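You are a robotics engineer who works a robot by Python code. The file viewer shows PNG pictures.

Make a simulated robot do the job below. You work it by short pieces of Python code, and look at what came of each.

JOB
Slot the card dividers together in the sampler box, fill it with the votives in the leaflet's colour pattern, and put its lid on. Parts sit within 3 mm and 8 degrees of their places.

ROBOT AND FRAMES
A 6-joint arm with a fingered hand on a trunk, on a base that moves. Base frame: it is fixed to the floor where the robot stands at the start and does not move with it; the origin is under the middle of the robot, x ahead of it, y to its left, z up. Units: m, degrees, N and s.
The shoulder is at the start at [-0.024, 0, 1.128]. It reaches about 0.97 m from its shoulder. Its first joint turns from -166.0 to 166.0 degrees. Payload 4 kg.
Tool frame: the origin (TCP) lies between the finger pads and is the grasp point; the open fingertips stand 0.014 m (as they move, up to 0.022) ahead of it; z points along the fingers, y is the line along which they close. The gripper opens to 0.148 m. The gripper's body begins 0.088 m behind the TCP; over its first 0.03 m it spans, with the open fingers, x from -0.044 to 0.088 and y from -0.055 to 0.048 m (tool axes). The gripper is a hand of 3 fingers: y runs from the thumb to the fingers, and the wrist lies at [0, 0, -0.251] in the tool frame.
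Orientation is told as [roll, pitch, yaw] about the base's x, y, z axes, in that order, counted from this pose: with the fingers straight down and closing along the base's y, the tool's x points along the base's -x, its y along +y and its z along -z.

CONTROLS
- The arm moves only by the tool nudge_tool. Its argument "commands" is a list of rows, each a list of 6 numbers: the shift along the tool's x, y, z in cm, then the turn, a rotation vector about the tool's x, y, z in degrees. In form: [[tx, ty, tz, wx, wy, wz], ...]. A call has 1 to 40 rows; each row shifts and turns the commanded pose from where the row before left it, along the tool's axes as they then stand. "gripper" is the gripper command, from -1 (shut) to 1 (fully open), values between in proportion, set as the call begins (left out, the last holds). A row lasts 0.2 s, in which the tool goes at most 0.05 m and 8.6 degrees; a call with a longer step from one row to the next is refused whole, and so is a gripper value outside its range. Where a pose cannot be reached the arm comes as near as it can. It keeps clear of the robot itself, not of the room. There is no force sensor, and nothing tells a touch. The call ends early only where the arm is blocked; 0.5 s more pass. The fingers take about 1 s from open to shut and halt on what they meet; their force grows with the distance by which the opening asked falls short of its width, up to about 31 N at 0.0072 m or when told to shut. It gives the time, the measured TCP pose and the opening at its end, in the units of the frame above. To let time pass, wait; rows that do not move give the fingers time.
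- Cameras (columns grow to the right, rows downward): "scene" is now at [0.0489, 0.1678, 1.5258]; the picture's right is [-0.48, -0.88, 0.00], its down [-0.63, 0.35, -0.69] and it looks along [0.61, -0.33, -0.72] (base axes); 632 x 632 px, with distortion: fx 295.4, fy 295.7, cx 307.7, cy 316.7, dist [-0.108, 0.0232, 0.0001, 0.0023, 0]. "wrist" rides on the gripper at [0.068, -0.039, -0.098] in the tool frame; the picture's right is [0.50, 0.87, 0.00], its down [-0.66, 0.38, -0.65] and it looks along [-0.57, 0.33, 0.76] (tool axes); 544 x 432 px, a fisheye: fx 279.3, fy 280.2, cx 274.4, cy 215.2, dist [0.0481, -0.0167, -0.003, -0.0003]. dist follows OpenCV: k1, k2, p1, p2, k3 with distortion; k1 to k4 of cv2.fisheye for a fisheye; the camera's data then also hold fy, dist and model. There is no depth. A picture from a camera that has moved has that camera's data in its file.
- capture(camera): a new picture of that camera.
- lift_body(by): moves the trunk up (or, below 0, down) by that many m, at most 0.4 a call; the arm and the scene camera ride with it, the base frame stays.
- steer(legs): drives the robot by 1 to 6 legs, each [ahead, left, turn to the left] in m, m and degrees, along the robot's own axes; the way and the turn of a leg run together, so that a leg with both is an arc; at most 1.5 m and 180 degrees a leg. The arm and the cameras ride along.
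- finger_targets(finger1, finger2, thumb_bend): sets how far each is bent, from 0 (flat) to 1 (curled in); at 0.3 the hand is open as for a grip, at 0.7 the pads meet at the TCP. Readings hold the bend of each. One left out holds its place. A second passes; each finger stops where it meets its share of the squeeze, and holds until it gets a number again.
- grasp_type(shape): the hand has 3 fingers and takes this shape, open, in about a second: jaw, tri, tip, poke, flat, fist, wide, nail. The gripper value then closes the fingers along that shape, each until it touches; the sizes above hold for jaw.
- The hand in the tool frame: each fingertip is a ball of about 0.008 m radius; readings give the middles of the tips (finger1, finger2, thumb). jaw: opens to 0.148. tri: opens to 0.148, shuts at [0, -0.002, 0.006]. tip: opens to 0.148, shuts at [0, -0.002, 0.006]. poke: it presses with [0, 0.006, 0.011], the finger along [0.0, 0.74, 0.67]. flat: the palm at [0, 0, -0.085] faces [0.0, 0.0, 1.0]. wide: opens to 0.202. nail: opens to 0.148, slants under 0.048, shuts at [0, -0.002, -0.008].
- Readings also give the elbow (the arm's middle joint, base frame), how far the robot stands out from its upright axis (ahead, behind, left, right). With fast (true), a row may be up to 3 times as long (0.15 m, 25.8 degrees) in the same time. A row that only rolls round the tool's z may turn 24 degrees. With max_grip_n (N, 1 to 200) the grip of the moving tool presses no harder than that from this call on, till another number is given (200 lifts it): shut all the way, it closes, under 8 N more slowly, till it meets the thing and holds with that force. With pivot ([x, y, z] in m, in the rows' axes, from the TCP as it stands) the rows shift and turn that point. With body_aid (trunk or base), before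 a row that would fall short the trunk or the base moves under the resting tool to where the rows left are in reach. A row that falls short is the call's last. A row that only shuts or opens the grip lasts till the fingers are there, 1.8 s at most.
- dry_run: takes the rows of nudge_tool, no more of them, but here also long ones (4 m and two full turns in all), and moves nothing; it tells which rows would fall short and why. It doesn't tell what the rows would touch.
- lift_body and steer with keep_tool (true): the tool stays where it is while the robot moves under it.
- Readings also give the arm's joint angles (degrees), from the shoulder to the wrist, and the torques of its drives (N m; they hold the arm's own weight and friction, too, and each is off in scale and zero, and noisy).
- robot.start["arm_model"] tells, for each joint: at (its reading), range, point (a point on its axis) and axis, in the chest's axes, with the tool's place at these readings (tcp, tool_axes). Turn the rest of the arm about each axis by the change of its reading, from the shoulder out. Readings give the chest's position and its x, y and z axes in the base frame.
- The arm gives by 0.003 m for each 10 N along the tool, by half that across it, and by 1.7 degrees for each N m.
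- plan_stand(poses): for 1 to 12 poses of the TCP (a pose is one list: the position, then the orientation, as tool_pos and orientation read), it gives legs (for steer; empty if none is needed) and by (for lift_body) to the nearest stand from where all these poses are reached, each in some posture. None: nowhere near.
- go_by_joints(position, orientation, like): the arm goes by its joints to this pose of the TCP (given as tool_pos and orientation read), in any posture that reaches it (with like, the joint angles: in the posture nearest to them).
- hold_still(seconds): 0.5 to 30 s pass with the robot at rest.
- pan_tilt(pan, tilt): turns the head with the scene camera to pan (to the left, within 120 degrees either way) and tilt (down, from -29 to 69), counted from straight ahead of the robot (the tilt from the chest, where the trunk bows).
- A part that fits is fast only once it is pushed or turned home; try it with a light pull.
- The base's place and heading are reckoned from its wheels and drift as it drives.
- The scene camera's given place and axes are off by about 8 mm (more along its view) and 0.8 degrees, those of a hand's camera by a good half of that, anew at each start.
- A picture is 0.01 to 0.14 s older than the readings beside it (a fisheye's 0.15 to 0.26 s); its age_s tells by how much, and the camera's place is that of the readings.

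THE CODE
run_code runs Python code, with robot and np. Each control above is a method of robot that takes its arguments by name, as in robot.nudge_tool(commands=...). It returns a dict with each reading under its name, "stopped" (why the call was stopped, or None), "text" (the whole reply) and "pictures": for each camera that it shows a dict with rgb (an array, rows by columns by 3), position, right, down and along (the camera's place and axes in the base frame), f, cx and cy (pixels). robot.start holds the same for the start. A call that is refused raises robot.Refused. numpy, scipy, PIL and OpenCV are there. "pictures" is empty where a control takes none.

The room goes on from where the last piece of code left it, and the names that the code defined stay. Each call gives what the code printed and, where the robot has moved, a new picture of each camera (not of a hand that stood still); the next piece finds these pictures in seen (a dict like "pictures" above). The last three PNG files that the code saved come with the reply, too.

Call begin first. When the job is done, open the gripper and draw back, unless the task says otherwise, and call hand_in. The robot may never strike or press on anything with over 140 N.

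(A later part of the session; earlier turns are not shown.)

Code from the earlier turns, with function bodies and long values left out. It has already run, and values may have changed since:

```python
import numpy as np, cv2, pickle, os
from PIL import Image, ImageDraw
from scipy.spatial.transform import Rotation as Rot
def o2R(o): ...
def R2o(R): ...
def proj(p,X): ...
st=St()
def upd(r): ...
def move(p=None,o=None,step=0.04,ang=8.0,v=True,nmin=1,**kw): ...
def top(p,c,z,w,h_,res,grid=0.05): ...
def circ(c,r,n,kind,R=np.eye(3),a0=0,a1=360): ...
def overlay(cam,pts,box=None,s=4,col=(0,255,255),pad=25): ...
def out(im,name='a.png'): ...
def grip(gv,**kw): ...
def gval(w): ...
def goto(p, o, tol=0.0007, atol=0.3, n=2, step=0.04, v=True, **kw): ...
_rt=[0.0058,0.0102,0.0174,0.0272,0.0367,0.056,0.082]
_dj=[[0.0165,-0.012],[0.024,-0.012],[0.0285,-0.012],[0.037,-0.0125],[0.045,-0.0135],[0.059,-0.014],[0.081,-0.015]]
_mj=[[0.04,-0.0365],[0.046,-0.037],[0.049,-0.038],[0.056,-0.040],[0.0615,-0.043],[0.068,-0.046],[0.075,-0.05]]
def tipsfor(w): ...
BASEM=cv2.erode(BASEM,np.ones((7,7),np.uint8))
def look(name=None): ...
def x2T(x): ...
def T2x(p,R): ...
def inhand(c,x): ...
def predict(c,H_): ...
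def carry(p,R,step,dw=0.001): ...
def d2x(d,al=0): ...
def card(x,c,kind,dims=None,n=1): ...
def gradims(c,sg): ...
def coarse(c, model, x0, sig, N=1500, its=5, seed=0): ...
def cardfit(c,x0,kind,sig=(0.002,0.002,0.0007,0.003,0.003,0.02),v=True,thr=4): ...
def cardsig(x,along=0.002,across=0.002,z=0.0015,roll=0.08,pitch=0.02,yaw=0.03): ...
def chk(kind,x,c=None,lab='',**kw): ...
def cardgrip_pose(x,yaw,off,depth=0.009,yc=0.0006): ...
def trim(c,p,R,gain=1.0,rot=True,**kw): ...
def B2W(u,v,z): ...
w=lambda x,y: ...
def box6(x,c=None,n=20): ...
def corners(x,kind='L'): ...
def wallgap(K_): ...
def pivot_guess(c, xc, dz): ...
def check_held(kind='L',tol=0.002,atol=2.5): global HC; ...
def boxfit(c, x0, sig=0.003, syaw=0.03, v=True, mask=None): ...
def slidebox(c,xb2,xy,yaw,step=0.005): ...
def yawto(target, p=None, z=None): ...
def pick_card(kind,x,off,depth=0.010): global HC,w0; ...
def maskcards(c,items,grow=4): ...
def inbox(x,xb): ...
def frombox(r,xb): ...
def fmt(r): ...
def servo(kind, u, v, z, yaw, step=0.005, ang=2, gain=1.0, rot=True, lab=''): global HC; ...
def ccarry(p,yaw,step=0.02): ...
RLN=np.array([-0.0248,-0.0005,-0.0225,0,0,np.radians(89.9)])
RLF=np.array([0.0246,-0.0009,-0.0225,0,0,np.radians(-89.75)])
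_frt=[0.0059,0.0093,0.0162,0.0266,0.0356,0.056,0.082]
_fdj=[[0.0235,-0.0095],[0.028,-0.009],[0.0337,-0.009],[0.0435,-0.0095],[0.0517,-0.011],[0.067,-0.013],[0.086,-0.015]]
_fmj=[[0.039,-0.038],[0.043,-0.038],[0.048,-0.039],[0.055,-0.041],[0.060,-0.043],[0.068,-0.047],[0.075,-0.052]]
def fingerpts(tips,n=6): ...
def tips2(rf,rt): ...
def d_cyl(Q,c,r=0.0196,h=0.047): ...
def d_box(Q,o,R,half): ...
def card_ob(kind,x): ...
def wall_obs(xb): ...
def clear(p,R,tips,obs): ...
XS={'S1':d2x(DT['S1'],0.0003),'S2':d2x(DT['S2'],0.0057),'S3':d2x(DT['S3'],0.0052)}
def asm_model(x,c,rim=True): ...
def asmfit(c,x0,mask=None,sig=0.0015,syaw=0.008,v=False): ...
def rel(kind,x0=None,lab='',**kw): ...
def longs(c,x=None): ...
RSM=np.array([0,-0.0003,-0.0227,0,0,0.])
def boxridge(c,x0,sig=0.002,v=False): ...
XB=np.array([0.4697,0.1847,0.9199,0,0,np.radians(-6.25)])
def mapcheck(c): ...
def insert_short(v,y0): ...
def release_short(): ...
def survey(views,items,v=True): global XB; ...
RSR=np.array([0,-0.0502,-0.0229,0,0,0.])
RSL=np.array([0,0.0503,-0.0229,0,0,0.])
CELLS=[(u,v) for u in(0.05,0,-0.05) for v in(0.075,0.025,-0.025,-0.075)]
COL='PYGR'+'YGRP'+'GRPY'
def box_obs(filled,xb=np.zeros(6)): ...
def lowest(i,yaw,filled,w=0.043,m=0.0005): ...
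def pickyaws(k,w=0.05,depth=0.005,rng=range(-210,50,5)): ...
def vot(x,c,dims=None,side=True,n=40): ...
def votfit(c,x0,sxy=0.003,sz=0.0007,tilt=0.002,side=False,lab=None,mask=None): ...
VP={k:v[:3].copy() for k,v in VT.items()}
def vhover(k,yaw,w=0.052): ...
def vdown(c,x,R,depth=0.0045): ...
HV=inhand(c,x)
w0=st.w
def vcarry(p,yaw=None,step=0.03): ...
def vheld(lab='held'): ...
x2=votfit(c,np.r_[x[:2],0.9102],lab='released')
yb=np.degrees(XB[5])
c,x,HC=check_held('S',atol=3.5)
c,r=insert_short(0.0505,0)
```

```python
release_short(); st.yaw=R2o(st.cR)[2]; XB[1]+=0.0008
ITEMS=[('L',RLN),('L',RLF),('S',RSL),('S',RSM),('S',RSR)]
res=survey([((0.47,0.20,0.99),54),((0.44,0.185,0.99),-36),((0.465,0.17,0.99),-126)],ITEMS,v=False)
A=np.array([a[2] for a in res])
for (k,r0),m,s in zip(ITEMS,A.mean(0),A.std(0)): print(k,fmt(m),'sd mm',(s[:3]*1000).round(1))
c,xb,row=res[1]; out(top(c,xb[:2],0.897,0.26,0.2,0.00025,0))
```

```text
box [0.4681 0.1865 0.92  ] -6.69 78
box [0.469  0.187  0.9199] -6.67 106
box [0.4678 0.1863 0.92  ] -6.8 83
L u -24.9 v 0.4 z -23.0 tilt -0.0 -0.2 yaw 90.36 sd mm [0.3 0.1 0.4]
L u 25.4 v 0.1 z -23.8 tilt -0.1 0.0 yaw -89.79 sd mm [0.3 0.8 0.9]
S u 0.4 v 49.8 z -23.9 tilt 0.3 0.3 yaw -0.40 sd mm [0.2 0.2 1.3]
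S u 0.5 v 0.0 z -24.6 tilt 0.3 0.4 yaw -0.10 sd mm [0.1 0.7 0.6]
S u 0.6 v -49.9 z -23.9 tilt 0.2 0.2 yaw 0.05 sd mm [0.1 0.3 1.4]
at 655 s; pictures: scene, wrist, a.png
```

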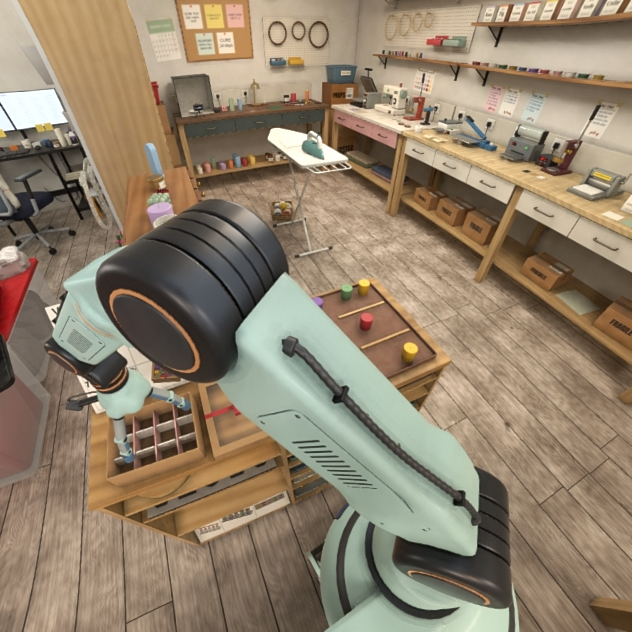

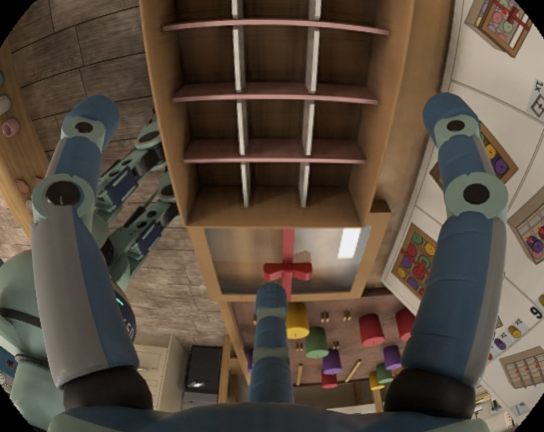

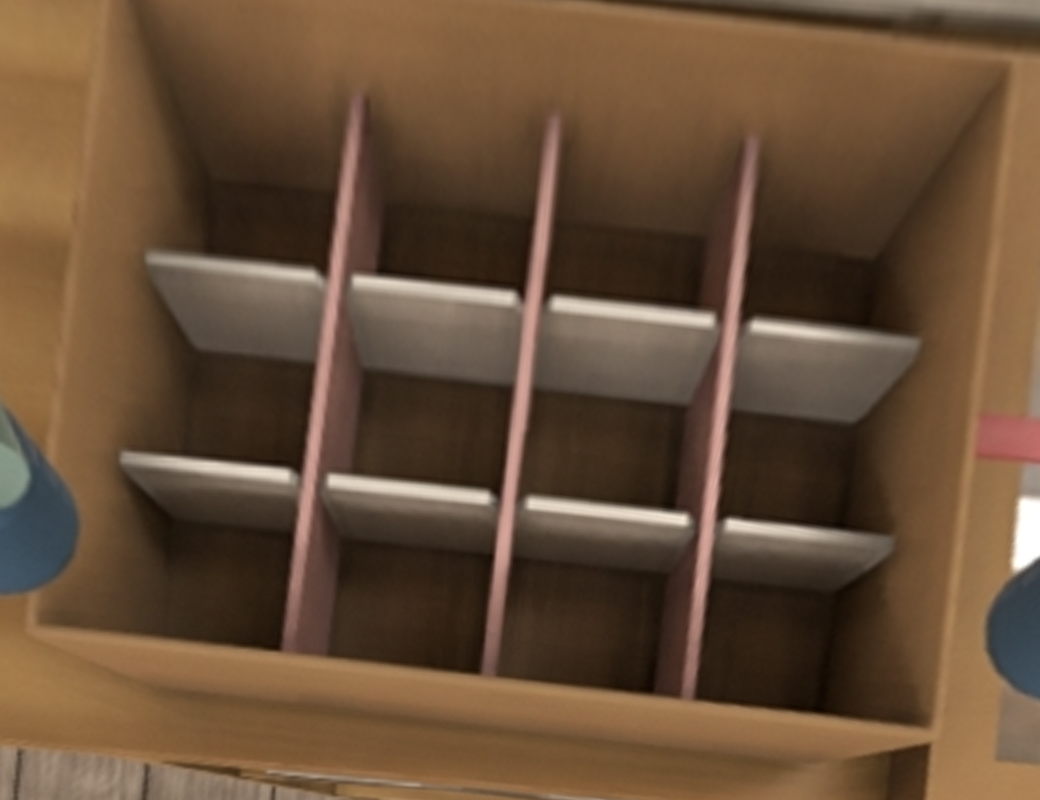

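```python
RLN[:]=[-0.0249,0.0003,-0.0232,0,0,np.radians(90.3)]; RLF[:]=[0.0254,0.0002,-0.0232,0,0,np.radians(-89.8)]
RSL[:]=[0.0004,0.0499,-0.0234,0,0,np.radians(-0.3)]; RSM[:]=[0.0005,0.0001,-0.0234,0,0,0]; RSR[:]=[0.0006,-0.0499,-0.0234,0,0,0]
PLACED=list(ITEMS); yb=np.degrees(XB[5])
yawto(-96.7,B2W(0,0,1.0))
for b_ in ((0.3,0.3,0.66),(0.0,0.0,0.68),(0.1,0.1,0.68)):
    upd(robot.finger_targets(finger1=b_[0],finger2=b_[1],thumb_bend=b_[2])); upd(robot.hold_still(seconds=2.0)); print(b_,st.r['bend'],st.r['fingertips'])
upd(robot.grasp_type(shape='poke')); upd(robot.hold_still(seconds=1.5)); print(st.r['bend'],st.r['fingertips'])
```

```text
(0.3, 0.3, 0.66) [0.3, 0.3, 0.66] [[0.0712, 0.041, 0.0056], [-0.0709, 0.0409, 0.0064], [0.0002, -0.0216, 0.0104]]
(0.0, 0.0, 0.68) [0.0, 0.0, 0.69] [[0.0997, 0.058, -0.0175], [-0.0988, 0.0555, -0.0148], [-0.0003, -0.0061, 0.0006]]
(0.1, 0.1, 0.68) [0.1, 0.1, 0.69] [[0.0902, 0.0528, -0.007], [-0.0906, 0.052, -0.0068], [0.0003, -0.0075, 0.0016]]
[0.78, 0.78, 0.89] [[0.0165, 0.0102, -0.0321], [-0.0159, 0.0097, -0.032], [-0.0003, -0.0006, 0.0059]]
at 669 s; pictures: scene, wrist
```

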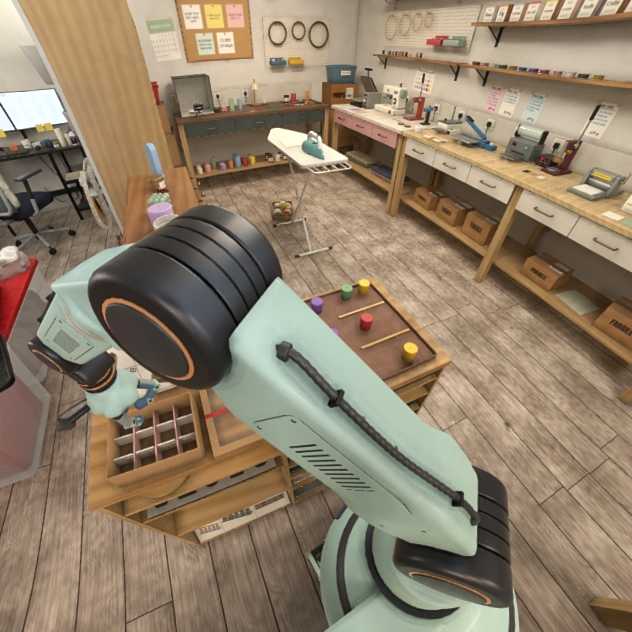

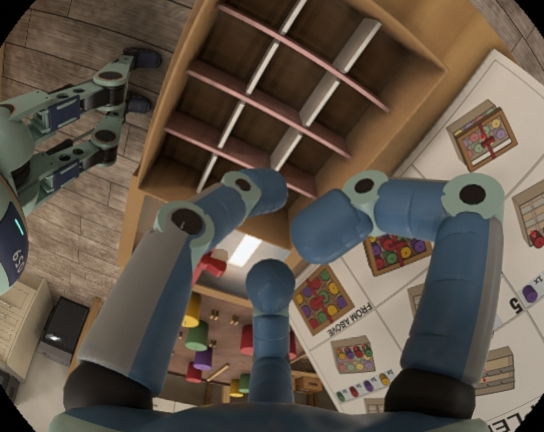

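```python
Rp=o2R([0,0,yb-90])
for v in (0.0499,0.0001,-0.0499):
    p=B2W(0,v,0.9199-0.0234+0.014+0.006)
    move(p+[0,0,0.03],Rp,v=False); c=goto(p,Rp,n=1,v=False,step=0.01); t0=st.r['joint torques'][1]; o=[]
    for dz in (-0.004,-0.003,-0.002):
        move(st.cp+[0,0,dz],None,v=False,step=0.002); upd(robot.hold_still(seconds=0.5)); c=look()
        o.append((round((c['TP'][2]-0.9199-st.r['fingertips'][2][2]-0.008)*1000,1),round(st.r['joint torques'][1]-t0,1)))
    print(v,'tip bottom z mm, torque change',o); move(st.cp+[0,0,0.02],None,v=False,step=0.007)
move(st.cp+[0,0,0.08],None,v=False); upd(robot.grasp_type(shape='jaw')); upd(robot.hold_still(seconds=1.5)); st.yaw=yb-90
res=survey([((0.465,0.17,0.99),-126),((0.44,0.185,0.99),-36)],ITEMS,v=False)
A=np.array([a[2] for a in res])
for (k,r0),m in zip(ITEMS,A.mean(0)): print(k,fmt(m))
```

```text
0.0499 tip bottom z mm, torque change [(np.float64(-21.2), -0.2), (np.float64(-22.2), 3.8), (np.float64(-20.5), 6.2)]
0.0001 tip bottom z mm, torque change [(np.float64(-21.2), 0.8), (np.float64(-21.2), 3.5), (np.float64(-21.3), 5.9)]
-0.0499 tip bottom z mm, torque change [(np.float64(-21.5), 0.9), (np.float64(-20.3), 3.7), (np.float64(-20.6), 6.2)]
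box [0.4693 0.1868 0.9202] -6.82 83
box [0.4695 0.187  0.9197] -6.73 106
L u -25.1 v 0.4 z -23.4 tilt 0.0 -0.3 yaw 90.29
L u 25.1 v 0.2 z -23.7 tilt 0.0 -0.1 yaw -89.72
S u 0.6 v 50.8 z -26.0 tilt -0.8 0.2 yaw -0.40
S u 0.1 v 0.1 z -24.5 tilt -0.3 0.2 yaw -0.25
S u 0.7 v -49.8 z -23.3 tilt -0.4 0.2 yaw 0.04
at 700 s; pictures: scene, wrist
```

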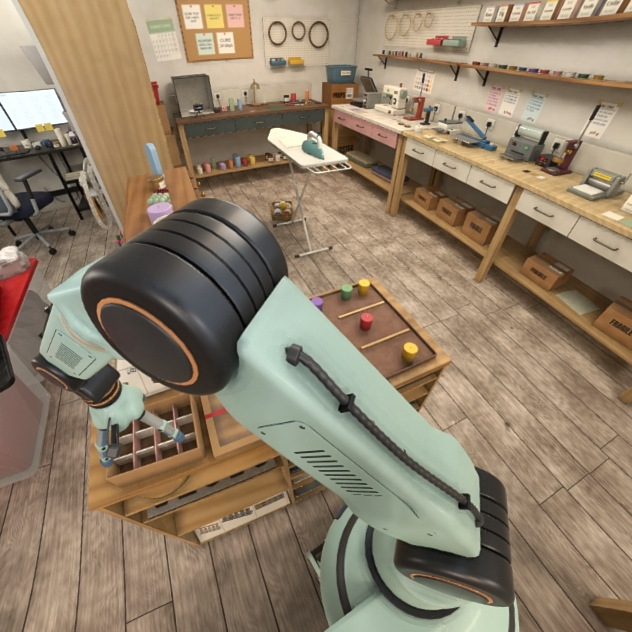

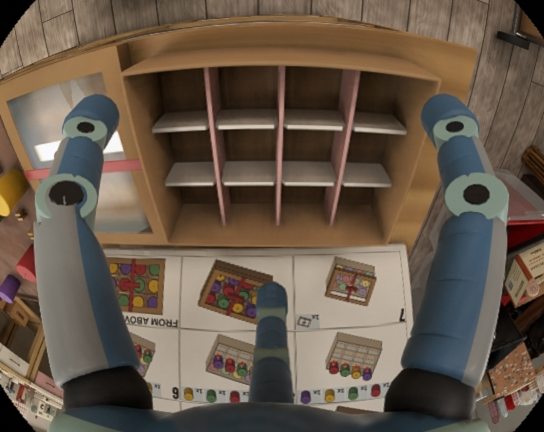

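```python
FILLED={}
def maskvots(c,m,xs,grow=3):
    m=m.copy()
    for x in xs:
        o,R=x2T(np.r_[x[:5],0]); V_=np.array([p[0] for p in circ(o,0.0196,24,'e',R)+circ(o-R[:,2]*0.046,0.018,24,'e',R)]+[o+[0,0,0.009]])
        t=np.zeros_like(m); cv2.fillConvexPoly(t,cv2.convexHull(proj(c,V_).round().astype(np.int32)),255)
        m[cv2.dilate(t,np.ones((2*grow+1,2*grow+1),np.uint8))>0]=0
    return m
def placedv(xb,skip=None): return [frombox(np.r_[r[:3],0,0,0],xb) for i,r in FILLED.items() if i!=skip]
def bestyaw(k,want):
    obs={a:('c',b) for a,b in VP.items() if a!=k}; p=VP[k]+[0,0,0.0015]; best=None
    for y in range(-130,31,10):
        if p[1]>-0.24 and p[0]>0.55 and y<-100: continue
        d=clear(p,o2R([0,0,y]),tipsfor(0.052),obs)[0]; s=min(d,0.012)-abs(y-want)*1e-5
        if best is None or s>best[0]: best=(s,y,d)
    return best[1:]
def vpick(k,want):
    global HV,w0
    y,d=bestyaw(k,want); print('pick',k,'yaw',y,'clear',d); assert d>0.004
    c,x,R=vhover(k,y); c,x=vdown(c,x,R)
    grip(gval(0.044)); grip(-1); upd(robot.hold_still(seconds=1.5)); assert 0.032<st.w<0.039,st.w
    move(st.cp+[0,0,0.008],None,step=0.004,v=False); upd(robot.hold_still(seconds=0.5)); c=look(); x=votfit(c,x+[0,0,0.008,0,0,0],sxy=0.002,sz=0.0015,tilt=0.03,side=True,lab='lift')
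    HV=inhand(c,x); w0=st.w; assert st.nv>18 and HV[0][2]<0.004
    del VP[k]; vcarry(np.r_[st.cp[:2],1.0],step=0.015)
def vrel(lab=''):
    global HV
    c=look(); x=votfit(c,predict(c,HV),sxy=0.001,sz=0.0007,tilt=0.015,side=True)
    xb=asmfit(c,XB,maskvots(c,c['mask'],[x]+placedv(XB)),sig=st.bsig,syaw=st.bsig*5); r=inbox(x,xb); st.x=x; st.xb=xb; st.H=inhand(c,x)
    tz=(c['TP']-xb[:3])[2]
    print(lab,'u %.1f v %.1f z %.1f tilt %.1f %.1f'%(*(r[:3]*1e3),*np.degrees(r[3:5])),'tcp z %.1f'%(tz*1e3),'| n',st.nv,st.nb,'hand',(st.H[0]*1e3).round(1),'| box d',((xb-XB)[:3]*1e3).round(1),np.degrees(xb[5]-XB[5]).round(2),'tq',st.r['joint torques'][1])
    return c,r,tz
st.bsig=0.0015
def vservo(i,tz,step=0.006,level=False):
    c=st.c; o,Rb=x2T(st.xb); p,Rv=x2T(np.r_[st.x[:5],0]); R=c['TR']
    if level: R=Rot.from_rotvec(-0.7*np.r_[st.x[3:5],0]).as_matrix()@R
    mid=c['TR'].T@(p-Rv[:,2]*0.02-c['TP'])       # the votive's middle in the tool frame
    t=o+Rb@np.array([*CELLS[i],0]); tp=t-R@mid; tp[2]=o[2]+tz
    trim(c,tp,R,rot=level,step=step); c,r,z=vrel()
    Rv=x2T(np.r_[r[:5],0])[1]; e=(r[:3]-Rv[:,2]*0.02)[:2]-CELLS[i]
    return c,e,z
CY={0:-30,1:-90,2:-90,3:-30,4:0,7:-60,8:-30,9:-30,10:-30,11:-30,5:15,6:15}
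CZ={i:0.017 if i in(0,3,8,11) else 0.0105 for i in range(12)}
def vover(i):
    yaw=np.degrees(XB[5])+CY[i]
    if st.cp[0]>0.52: vcarry([0.49,min(st.cp[1],-0.18),1.0],(st.yaw+yaw)/2)
    vcarry([0.47,0.0,1.0],yaw); vcarry(B2W(*CELLS[i],0.995)); vcarry(B2W(*CELLS[i],0.975),step=0.012); upd(robot.hold_still(seconds=0.5))
    vrel('over'); c,e,z=vservo(i,0.034,level=True); c,e,z=vservo(i,CZ[i]+0.004); c,e,z=vservo(i,CZ[i])
    for _ in range(3):
        if np.hypot(*e)<0.0007 and abs(z-CZ[i])<0.0012: break
        c,e,z=vservo(i,CZ[i])
    print('ready: off mm',(e*1e3).round(1)); return c
yawto(-36,[0.47,0.0,1.02])
vpick('R2',-36); c=vover(3)
out(overlay(c,vot(st.x,c)+st.bpts,box=(0,0,544,432),s=2))
```

```text
pick R2 yaw -40 clear 0.0231
hover votive [ 0.6562 -0.1994  0.9115] [ 0. -0.] in tool mm [ 0.7  4.2 23.7] n 35
down votive [ 0.6569 -0.1999  0.9102] [-0. -0.] in tool mm [ 0.1 -2.1  3. ] n 34
trim votive [ 0.6572 -0.1999  0.9099] [-0.  -0.1] in tool mm [-1.1 -0.3  2.4] n 34
lift votive [ 0.6566 -0.1985  0.9198] [-0.7 -1.7] in tool mm [0.7 0.4 1.1] n 34
over u 49.9 v -75.4 z 51.7 tilt -0.3 -0.8 tcp z 52.8 | n 32 403 hand [0.3 1.  1.2] | box d [-0.1 -0.2  0.7] 0.08 tq -22.79
 u 49.8 v -75.3 z 33.2 tilt -0.6 -0.9 tcp z 33.8 | n 33 381 hand [0.4 0.9 1. ] | box d [-0.4 -0.2 -0.1] 0.07 tq -22.9
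 u 49.3 v -74.6 z 20.7 tilt -0.2 -1.2 tcp z 21.4 | n 33 366 hand [0.4 0.9 1.1] | box d [-0.1  0.2  0.7] 0.14 tq -23.23
 u 49.1 v -74.8 z 16.6 tilt -0.0 -1.3 tcp z 17.2 | n 33 356 hand [0.4 0.7 1.1] | box d [-0.5  0.1  0.7] 0.16 tq -23.28
ready: off mm [-0.4  0.2]
at 727 s; pictures: scene, wrist, a.png
```

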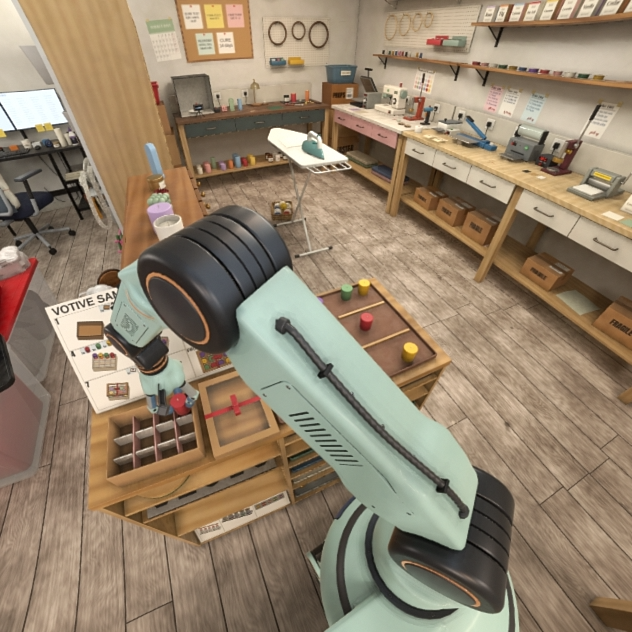

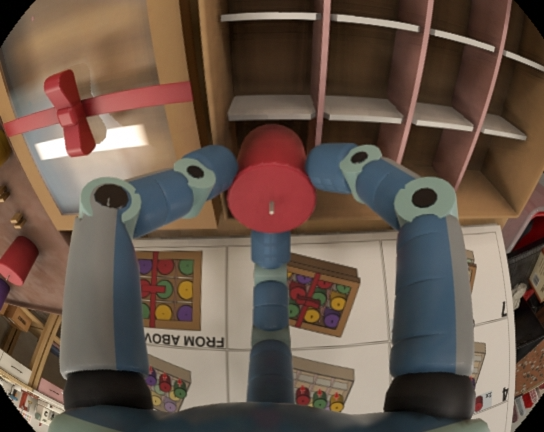

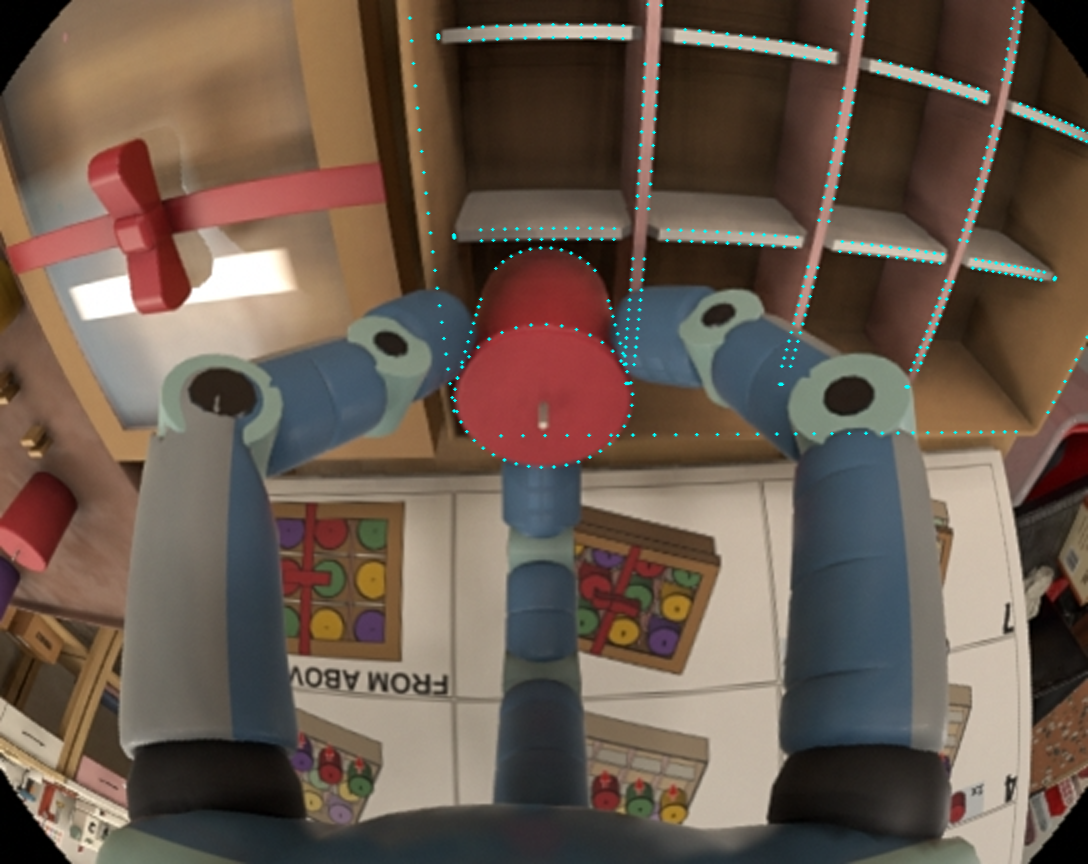

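```python
def vmeasure(c,i,xb=None,lab='',sxy=0.003):
    m=c['mask']; others=placedv(XB,skip=i)
    x0=frombox(np.r_[FILLED[i][:3] if i in FILLED else [*CELLS[i],-0.0117],0,0,0],XB)
    if xb is None: xb=asmfit(c,XB,maskvots(c,m,[x0]+others,5))
    x0=frombox(np.r_[FILLED[i][:2] if i in FILLED else CELLS[i],-0.0117,0,0,0],xb)
    x=votfit(c,x0,sxy=sxy,sz=0.0004); r=inbox(x,xb); e=(r[:2]-CELLS[i])*1e3
    print(lab,'cell',i,COL[i],'off mm',e.round(1),'|%.1f|'%np.hypot(*e),'z %.1f'%(r[2]*1e3),'n',st.nv); st.x=x; st.xb=xb; return r
def vrelease(i,w=0.043):
    grip(gval(w)); upd(robot.hold_still(seconds=0.7))
    move(st.cp+[0,0,0.02],None,step=0.007,v=False); grip(gval(0.08)); upd(robot.hold_still(seconds=0.5)); c=look(); FILLED.pop(i,None); FILLED[i]=vmeasure(c,i); return c
c=vrelease(3)
out(overlay(c,vot(st.x,c,side=False)+st.bpts,box=(160,40,400,260),s=4))
```

```text
cell 3 R off mm [3.3 4.6] |5.7| z -11.9 n 40
at 731 s; pictures: scene, wrist, a.png
```

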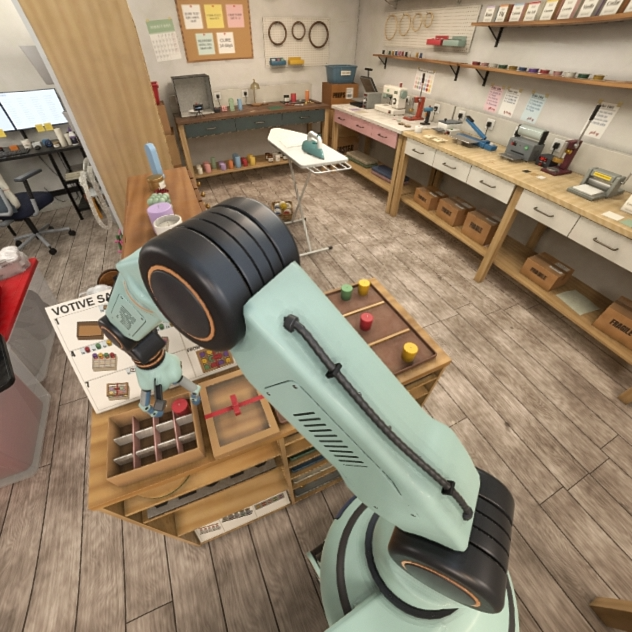

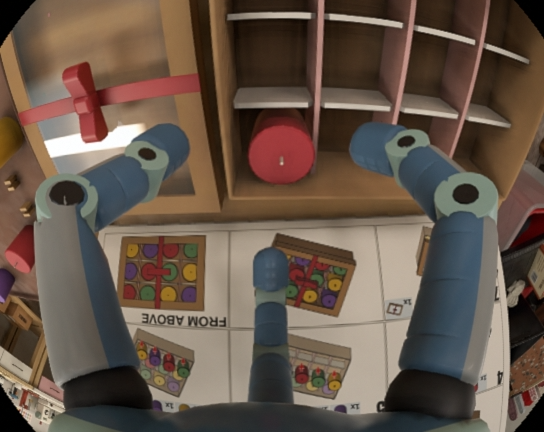

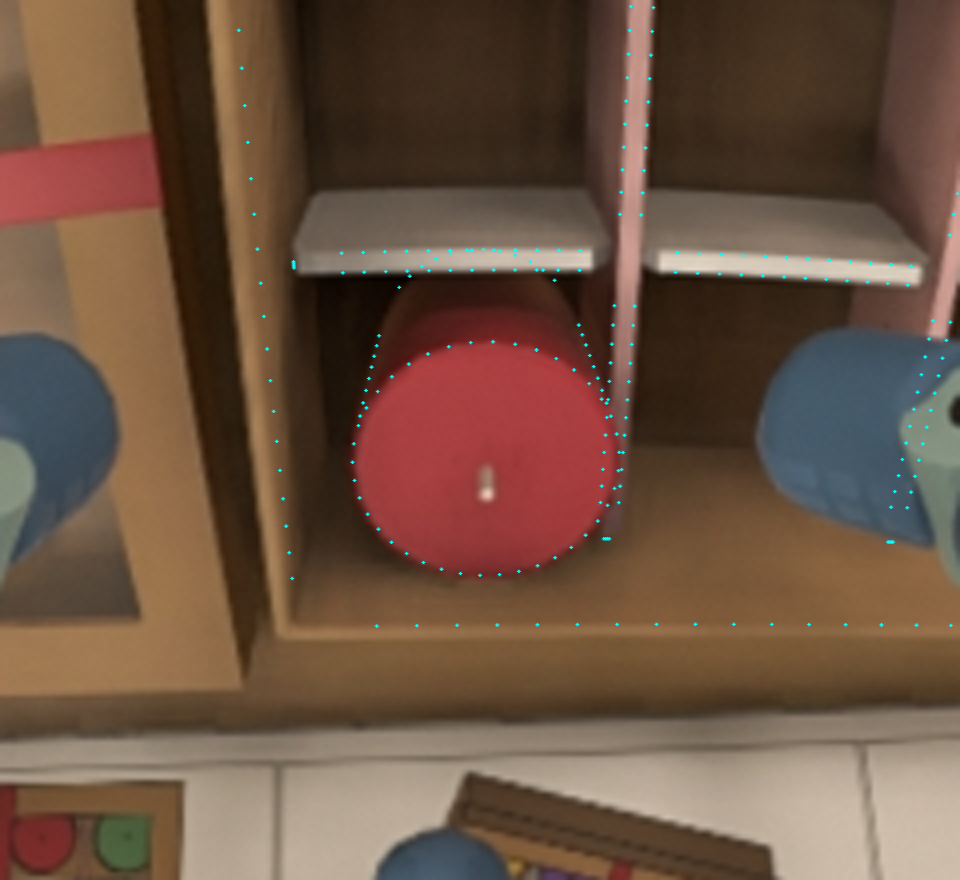

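```python
POKEM=BASEM.copy()
for poly in ([(265,164),(235,166),(205,188),(165,205),(150,228),(115,270),(70,370),(60,432),(160,432),(160,375),(205,258),(225,235),(255,218),(287,212),(292,185),(282,168)],
             [(268,255),(245,268),(243,300),(245,432),(298,432),(296,275),(288,260)],
             [(345,186),(365,168),(440,176),(470,168),(500,178),(510,215),(490,432),(375,432),(398,360),(430,245),(375,240),(330,266),(297,260),(286,230),(298,205)]):
    cv2.fillPoly(POKEM,[np.array(poly)],0)
POKEM=cv2.erode(POKEM,np.ones((5,5),np.uint8))
_look=look
def look(name=None):
    c=_look(name)
    if st.r['shape']=='poke': c['mask']=POKEM
    return c
def to_poke():
    move(np.r_[st.cp[:2],max(st.cp[2],0.985)],None,v=False); upd(robot.grasp_type(shape='poke')); upd(robot.hold_still(seconds=1.5))
def to_jaw():
    move(np.r_[st.cp[:2],max(st.cp[2],0.99)],None,v=False); upd(robot.grasp_type(shape='jaw')); upd(robot.hold_still(seconds=1.0))
def nudge(i,yaw,press=0.0012,gain=1.0,extra=0.0007,back=0.011):
    r=FILLED[i]; d=np.array(CELLS[i])-r[:2]; n=d/np.linalg.norm(d); q=r[:2]-back*n
    lim=np.array([0.0735,0.0985])-0.0115; q=np.clip(q,-lim,lim); d=d*gain+n*extra; d=np.clip(q+d,-lim,lim)-q
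    yw=np.degrees(XB[5])+yaw; R=o2R([0,0,yw]); tipxy=R@np.array([0,-0.0006,0])
    zc=-0.0107+0.0158      # TCP height over the rim at first touch
    yawto(yw,B2W(*q,0.9199+0.04)); move(B2W(*q,0.9199+zc+0.005)-tipxy,R,v=False,step=0.012); upd(robot.hold_still(seconds=0.5))
    c=look(); xb=asmfit(c,XB,maskvots(c,c['mask'],placedv(XB),5)); o,Rb=x2T(xb); t0=st.r['joint torques'][1]
    trim(c,o+Rb@np.r_[q,zc-press]-tipxy,R,rot=False,step=0.003); c=look(); t1=st.r['joint torques'][1]
    print(' touch: tcp z %.1f torque %+.1f'%((c['TP'][2]-o[2])*1e3,t1-t0))
    move(st.cp+Rb@np.r_[d,0],None,v=False,step=0.0012); upd(robot.hold_still(seconds=0.5)); st.cdrag=look(); print(' dragged: torque %+.1f'%(st.r['joint torques'][1]-t0))
    move(st.cp+[0,0,0.006],None,v=False,step=0.002); move(st.cp+[0,0,0.04],None,v=False,step=0.015); upd(robot.hold_still(seconds=0.5))
    c=look(); FILLED[i]=vmeasure(c,i,lab=' after'); print(' box d',((st.xb-XB)[:2]*1e3).round(1),np.degrees(st.xb[5]-XB[5]).round(2)); return c
to_poke(); c=nudge(3,-135)
out(np.hstack([overlay(st.cdrag,[(st.x[:3],)],box=(150,50,400,300),s=2.4),overlay(c,vot(st.x,c,side=False)+st.bpts,box=(150,10,400,260),s=2.4)]))
```

```text
touch: tcp z 4.6 torque +1.0
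 dragged: torque +2.3
 after cell 3 R off mm [3.3 4.9] |5.9| z -11.8 n 26
 box d [-0.5 -0. ] 0.23
at 746 s; pictures: scene, wrist, a.png
```

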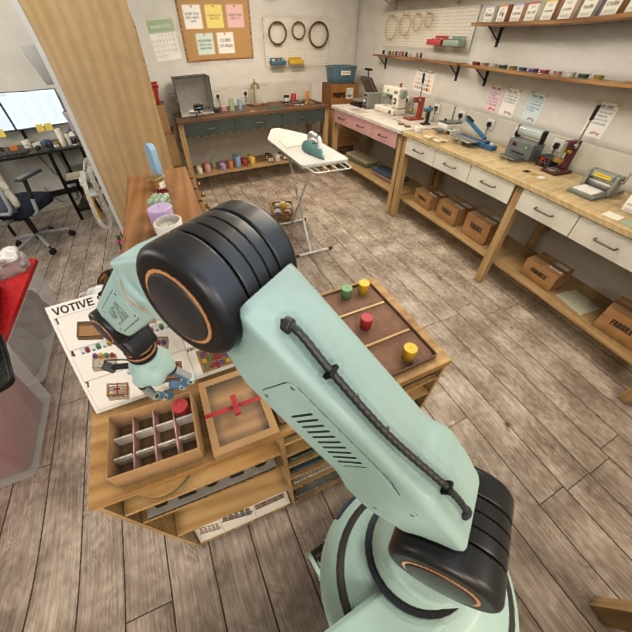

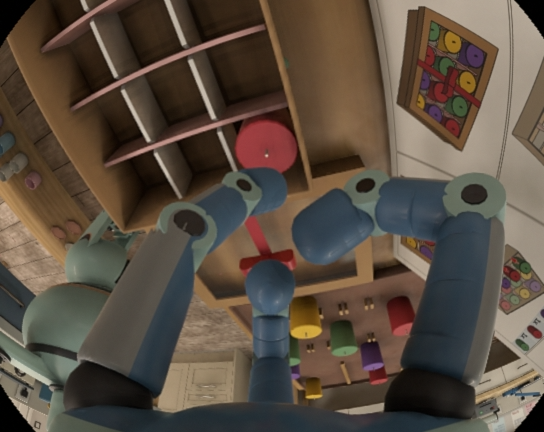

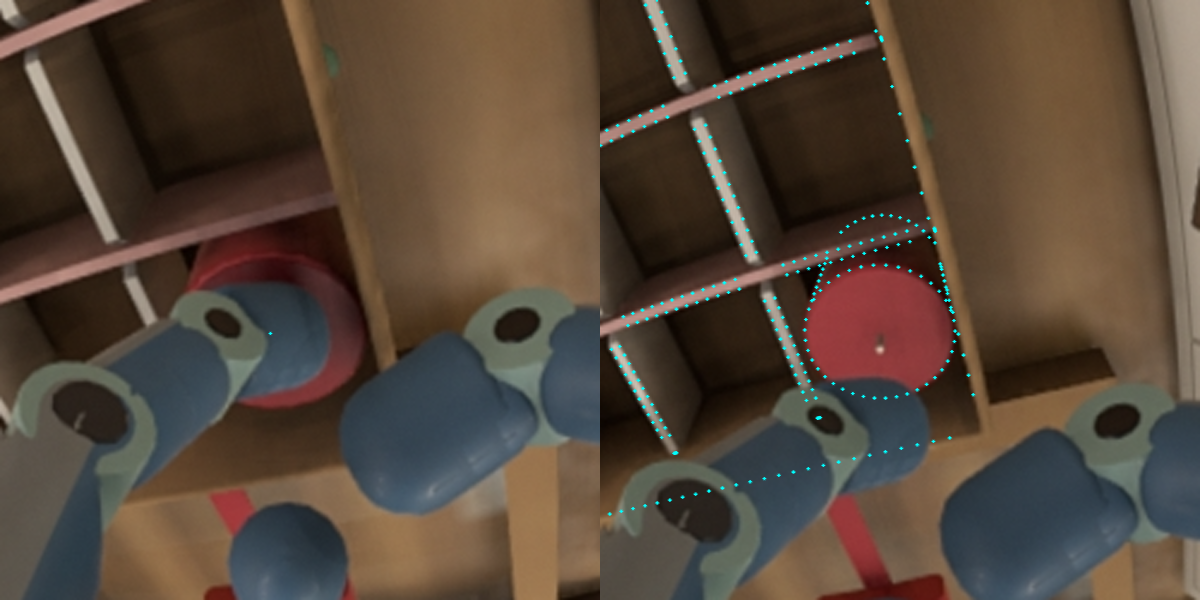

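```python
import inspect
print(CELLS, COL, CY, CZ, FILLED)
print(st.p, R2o(st.R), st.w)
```

```text
[(0.05, 0.075), (0.05, 0.025), (0.05, -0.025), (0.05, -0.075), (0, 0.075), (0, 0.025), (0, -0.025), (0, -0.075), (-0.05, 0.075), (-0.05, 0.025), (-0.05, -0.025), (-0.05, -0.075)] PYGRYGRPGRPY {0: -30, 1: -90, 2: -90, 3: -30, 4: 0, 7: -60, 8: -30, 9: -30, 10: -30, 11: -30, 5: 15, 6: 15} {0: 0.017, 1: 0.0105, 2: 0.0105, 3: 0.017, 4: 0.0105, 5: 0.0105, 6: 0.0105, 7: 0.0105, 8: 0.017, 9: 0.0105, 10: 0.0105, 11: 0.017} {3: array([ 0.0533, -0.0701, -0.0118,  0.0001, -0.0001,  0.1142])}
[0.5188 0.1158 0.969 ] [   0.     0.  -141.8] 0.0
at 746 s; pictures: none, as the robot has not moved
```

```python
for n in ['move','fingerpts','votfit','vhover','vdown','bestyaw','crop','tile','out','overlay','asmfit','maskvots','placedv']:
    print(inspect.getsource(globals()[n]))
from PIL import Image
c=look()
Image.fromarray(np.hstack([st.cdrag['rgb'],c['rgb']])).resize((2176,864),Image.LANCZOS).save('a.png')
```

```text
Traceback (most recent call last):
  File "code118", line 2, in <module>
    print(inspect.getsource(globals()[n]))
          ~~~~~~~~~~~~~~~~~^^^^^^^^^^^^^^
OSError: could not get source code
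at 746 s; pictures: none, as the robot has not moved
```

```python
from PIL import Image
c=look()
Image.fromarray(np.hstack([st.cdrag['rgb'],c['rgb']])).resize((2176,864),Image.LANCZOS).save('a.png')
```

```text
at 746 s; pictures: none, as the robot has not moved
```

View /a.png

```text
The path /a.png does not exist. Please provide a valid path.
```

```python
Image.fromarray(np.hstack([st.cdrag['rgb'],c['rgb']])).resize((2176,864),Image.LANCZOS).save('b.png')
```

```text
at 746 s; pictures: none, as the robot has not moved
```

```python
cd=st.cdrag
print('TP rel box',(x2T(XB)[1].T@(cd['TP']-XB[:3])*1e3).round(1))
x0=frombox(np.r_[0.050,-0.075,-0.010,0,0,0],XB)
x=votfit(cd,x0,sxy=0.004,sz=0.002,tilt=0.1,side=True,lab='drag'); print(fmt(inbox(x,XB)))
print(_rt,_dj,_mj); print(_frt,_fdj,_fmj)
im1=Image.fromarray(cd['rgb']).crop((230,180,370,320)).resize((840,840),Image.BICUBIC)
im2=Image.fromarray(c['rgb']).crop((280,130,420,270)).resize((840,840),Image.BICUBIC)
Image.fromarray(np.hstack([np.array(im1),np.array(im2)])).save('b.png')
print(st.r['fingertips'], st.r.keys())
```

```text
TP rel box [ 58.  -66.4   5. ]
drag votive [0.5146 0.1136 0.9068] [-17.8   2.9] in tool mm [-4.  -2.4 18.1] n 31
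u 53.5 v -67.5 z -13.1 tilt -18.0 0.8 yaw 6.77
[0.0058, 0.0102, 0.0174, 0.0272, 0.0367, 0.056, 0.082] [[0.0165, -0.012], [0.024, -0.012], [0.0285, -0.012], [0.037, -0.0125], [0.045, -0.0135], [0.059, -0.014], [0.081, -0.015]] [[0.04, -0.0365], [0.046, -0.037], [0.049, -0.038], [0.056, -0.04], [0.0615, -0.043], [0.068, -0.046], [0.075, -0.05]]
[0.0059, 0.0093, 0.0162, 0.0266, 0.0356, 0.056, 0.082] [[0.0235, -0.0095], [0.028, -0.009], [0.0337, -0.009], [0.0435, -0.0095], [0.0517, -0.011], [0.067, -0.013], [0.086, -0.015]] [[0.039, -0.038], [0.043, -0.038], [0.048, -0.039], [0.055, -0.041], [0.06, -0.043], [0.068, -0.047], [0.075, -0.052]]
[[0.0155, 0.0094, -0.0317], [-0.0162, 0.0088, -0.0332], [0.0002, -0.0006, 0.0051]] dict_keys(['stopped', 'text', 'clock', 'tool_pos', 'orientation', 'gripper_width', 'shape', 'bend', 'fingertips', 'joint angles', 'joint torques', 'elbow', 'trunk travel left (down, up)', 'robot x, y, heading', 'stands out', 'chest position', 'chest axes', 'head pan, tilt', 'pictures'])
at 746 s; pictures: b.png
```

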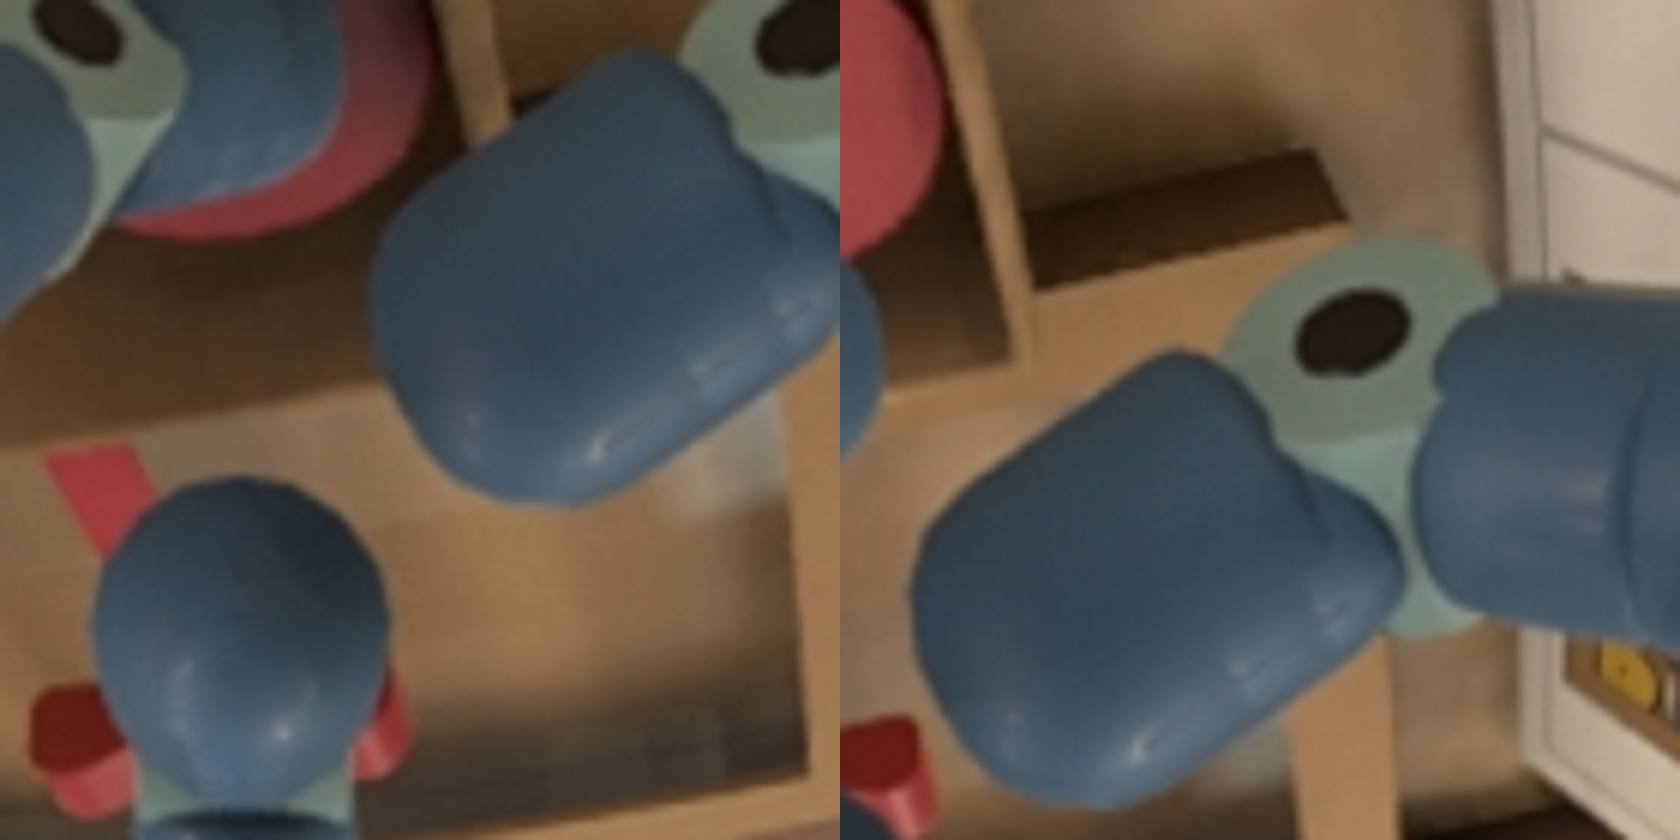

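```python
A=Image.fromarray(np.hstack([st.cdrag['rgb'],c['rgb']])).resize((1904,756),Image.LANCZOS); A.save('whole1.png')
```

```text
at 746 s; pictures: whole1.png
```

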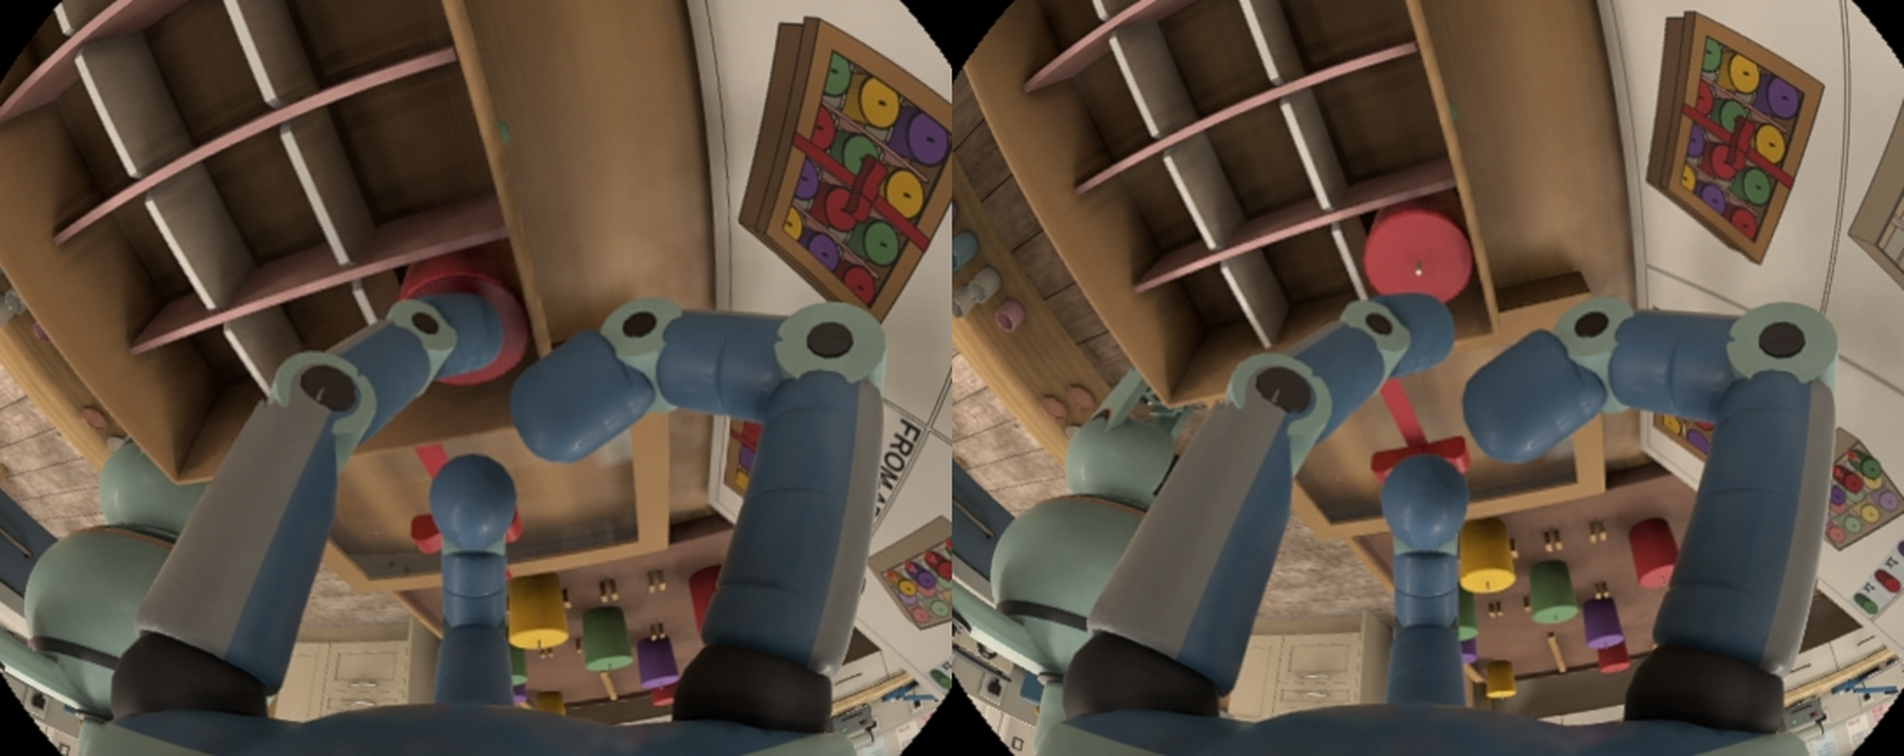

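```python
from PIL import ImageDraw
def ov(c,curves,box,s=7):
    im=Image.fromarray(c['rgb']).crop(box).resize(((box[2]-box[0])*s,(box[3]-box[1])*s),Image.BICUBIC); im=Image.fromarray(np.clip((np.array(im)/255.)**0.7*255,0,255).astype(np.uint8)); d=ImageDraw.Draw(im)
    for P,col in curves:
        for q in proj(c,np.array(P)):
            a=(q[0]+0.5-box[0])*s; b=(q[1]+0.5-box[1])*s; d.ellipse([a-1.5,b-1.5,a+1.5,b+1.5],fill=col)
    return im
def vcirc(x):
    o,R=x2T(np.r_[x[:5],0]); return [p[0] for p in circ(o,0.0195,40,'e',R)+circ(o-R[:,2]*0.046,0.018,40,'e',R)]
xb=asmfit(cd,XB,maskvots(cd,cd['mask'],placedv(XB),8),v=True); print('TP rel box',(x2T(xb)[1].T@(cd['TP']-xb[:3])*1e3).round(1))
xr=placedv(xb)[0]
i1=ov(cd,[(vcirc(xr),(0,255,255)),([p[0] for p in st.bpts],(255,255,0))],(200,115,330,245))
xb2=asmfit(c,XB,maskvots(c,c['mask'],placedv(XB),5),v=True)
i2=ov(c,[(vcirc(placedv(xb2)[0]),(0,255,255)),([p[0] for p in st.bpts],(255,255,0))],(200,85,330,215))
Image.fromarray(np.hstack([np.array(i1),np.array(i2)])).save('z1.png')
```

```text
asm [0.4692 0.1865 0.9202] [-0.13 -0.13 -6.59] n 304
TP rel box [ 57.9 -66.2   4.5]
  asm [0.4689 0.1869 0.9193] [-0.15 -0.06 -6.54] n 334
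at 746 s; pictures: z1.png
```

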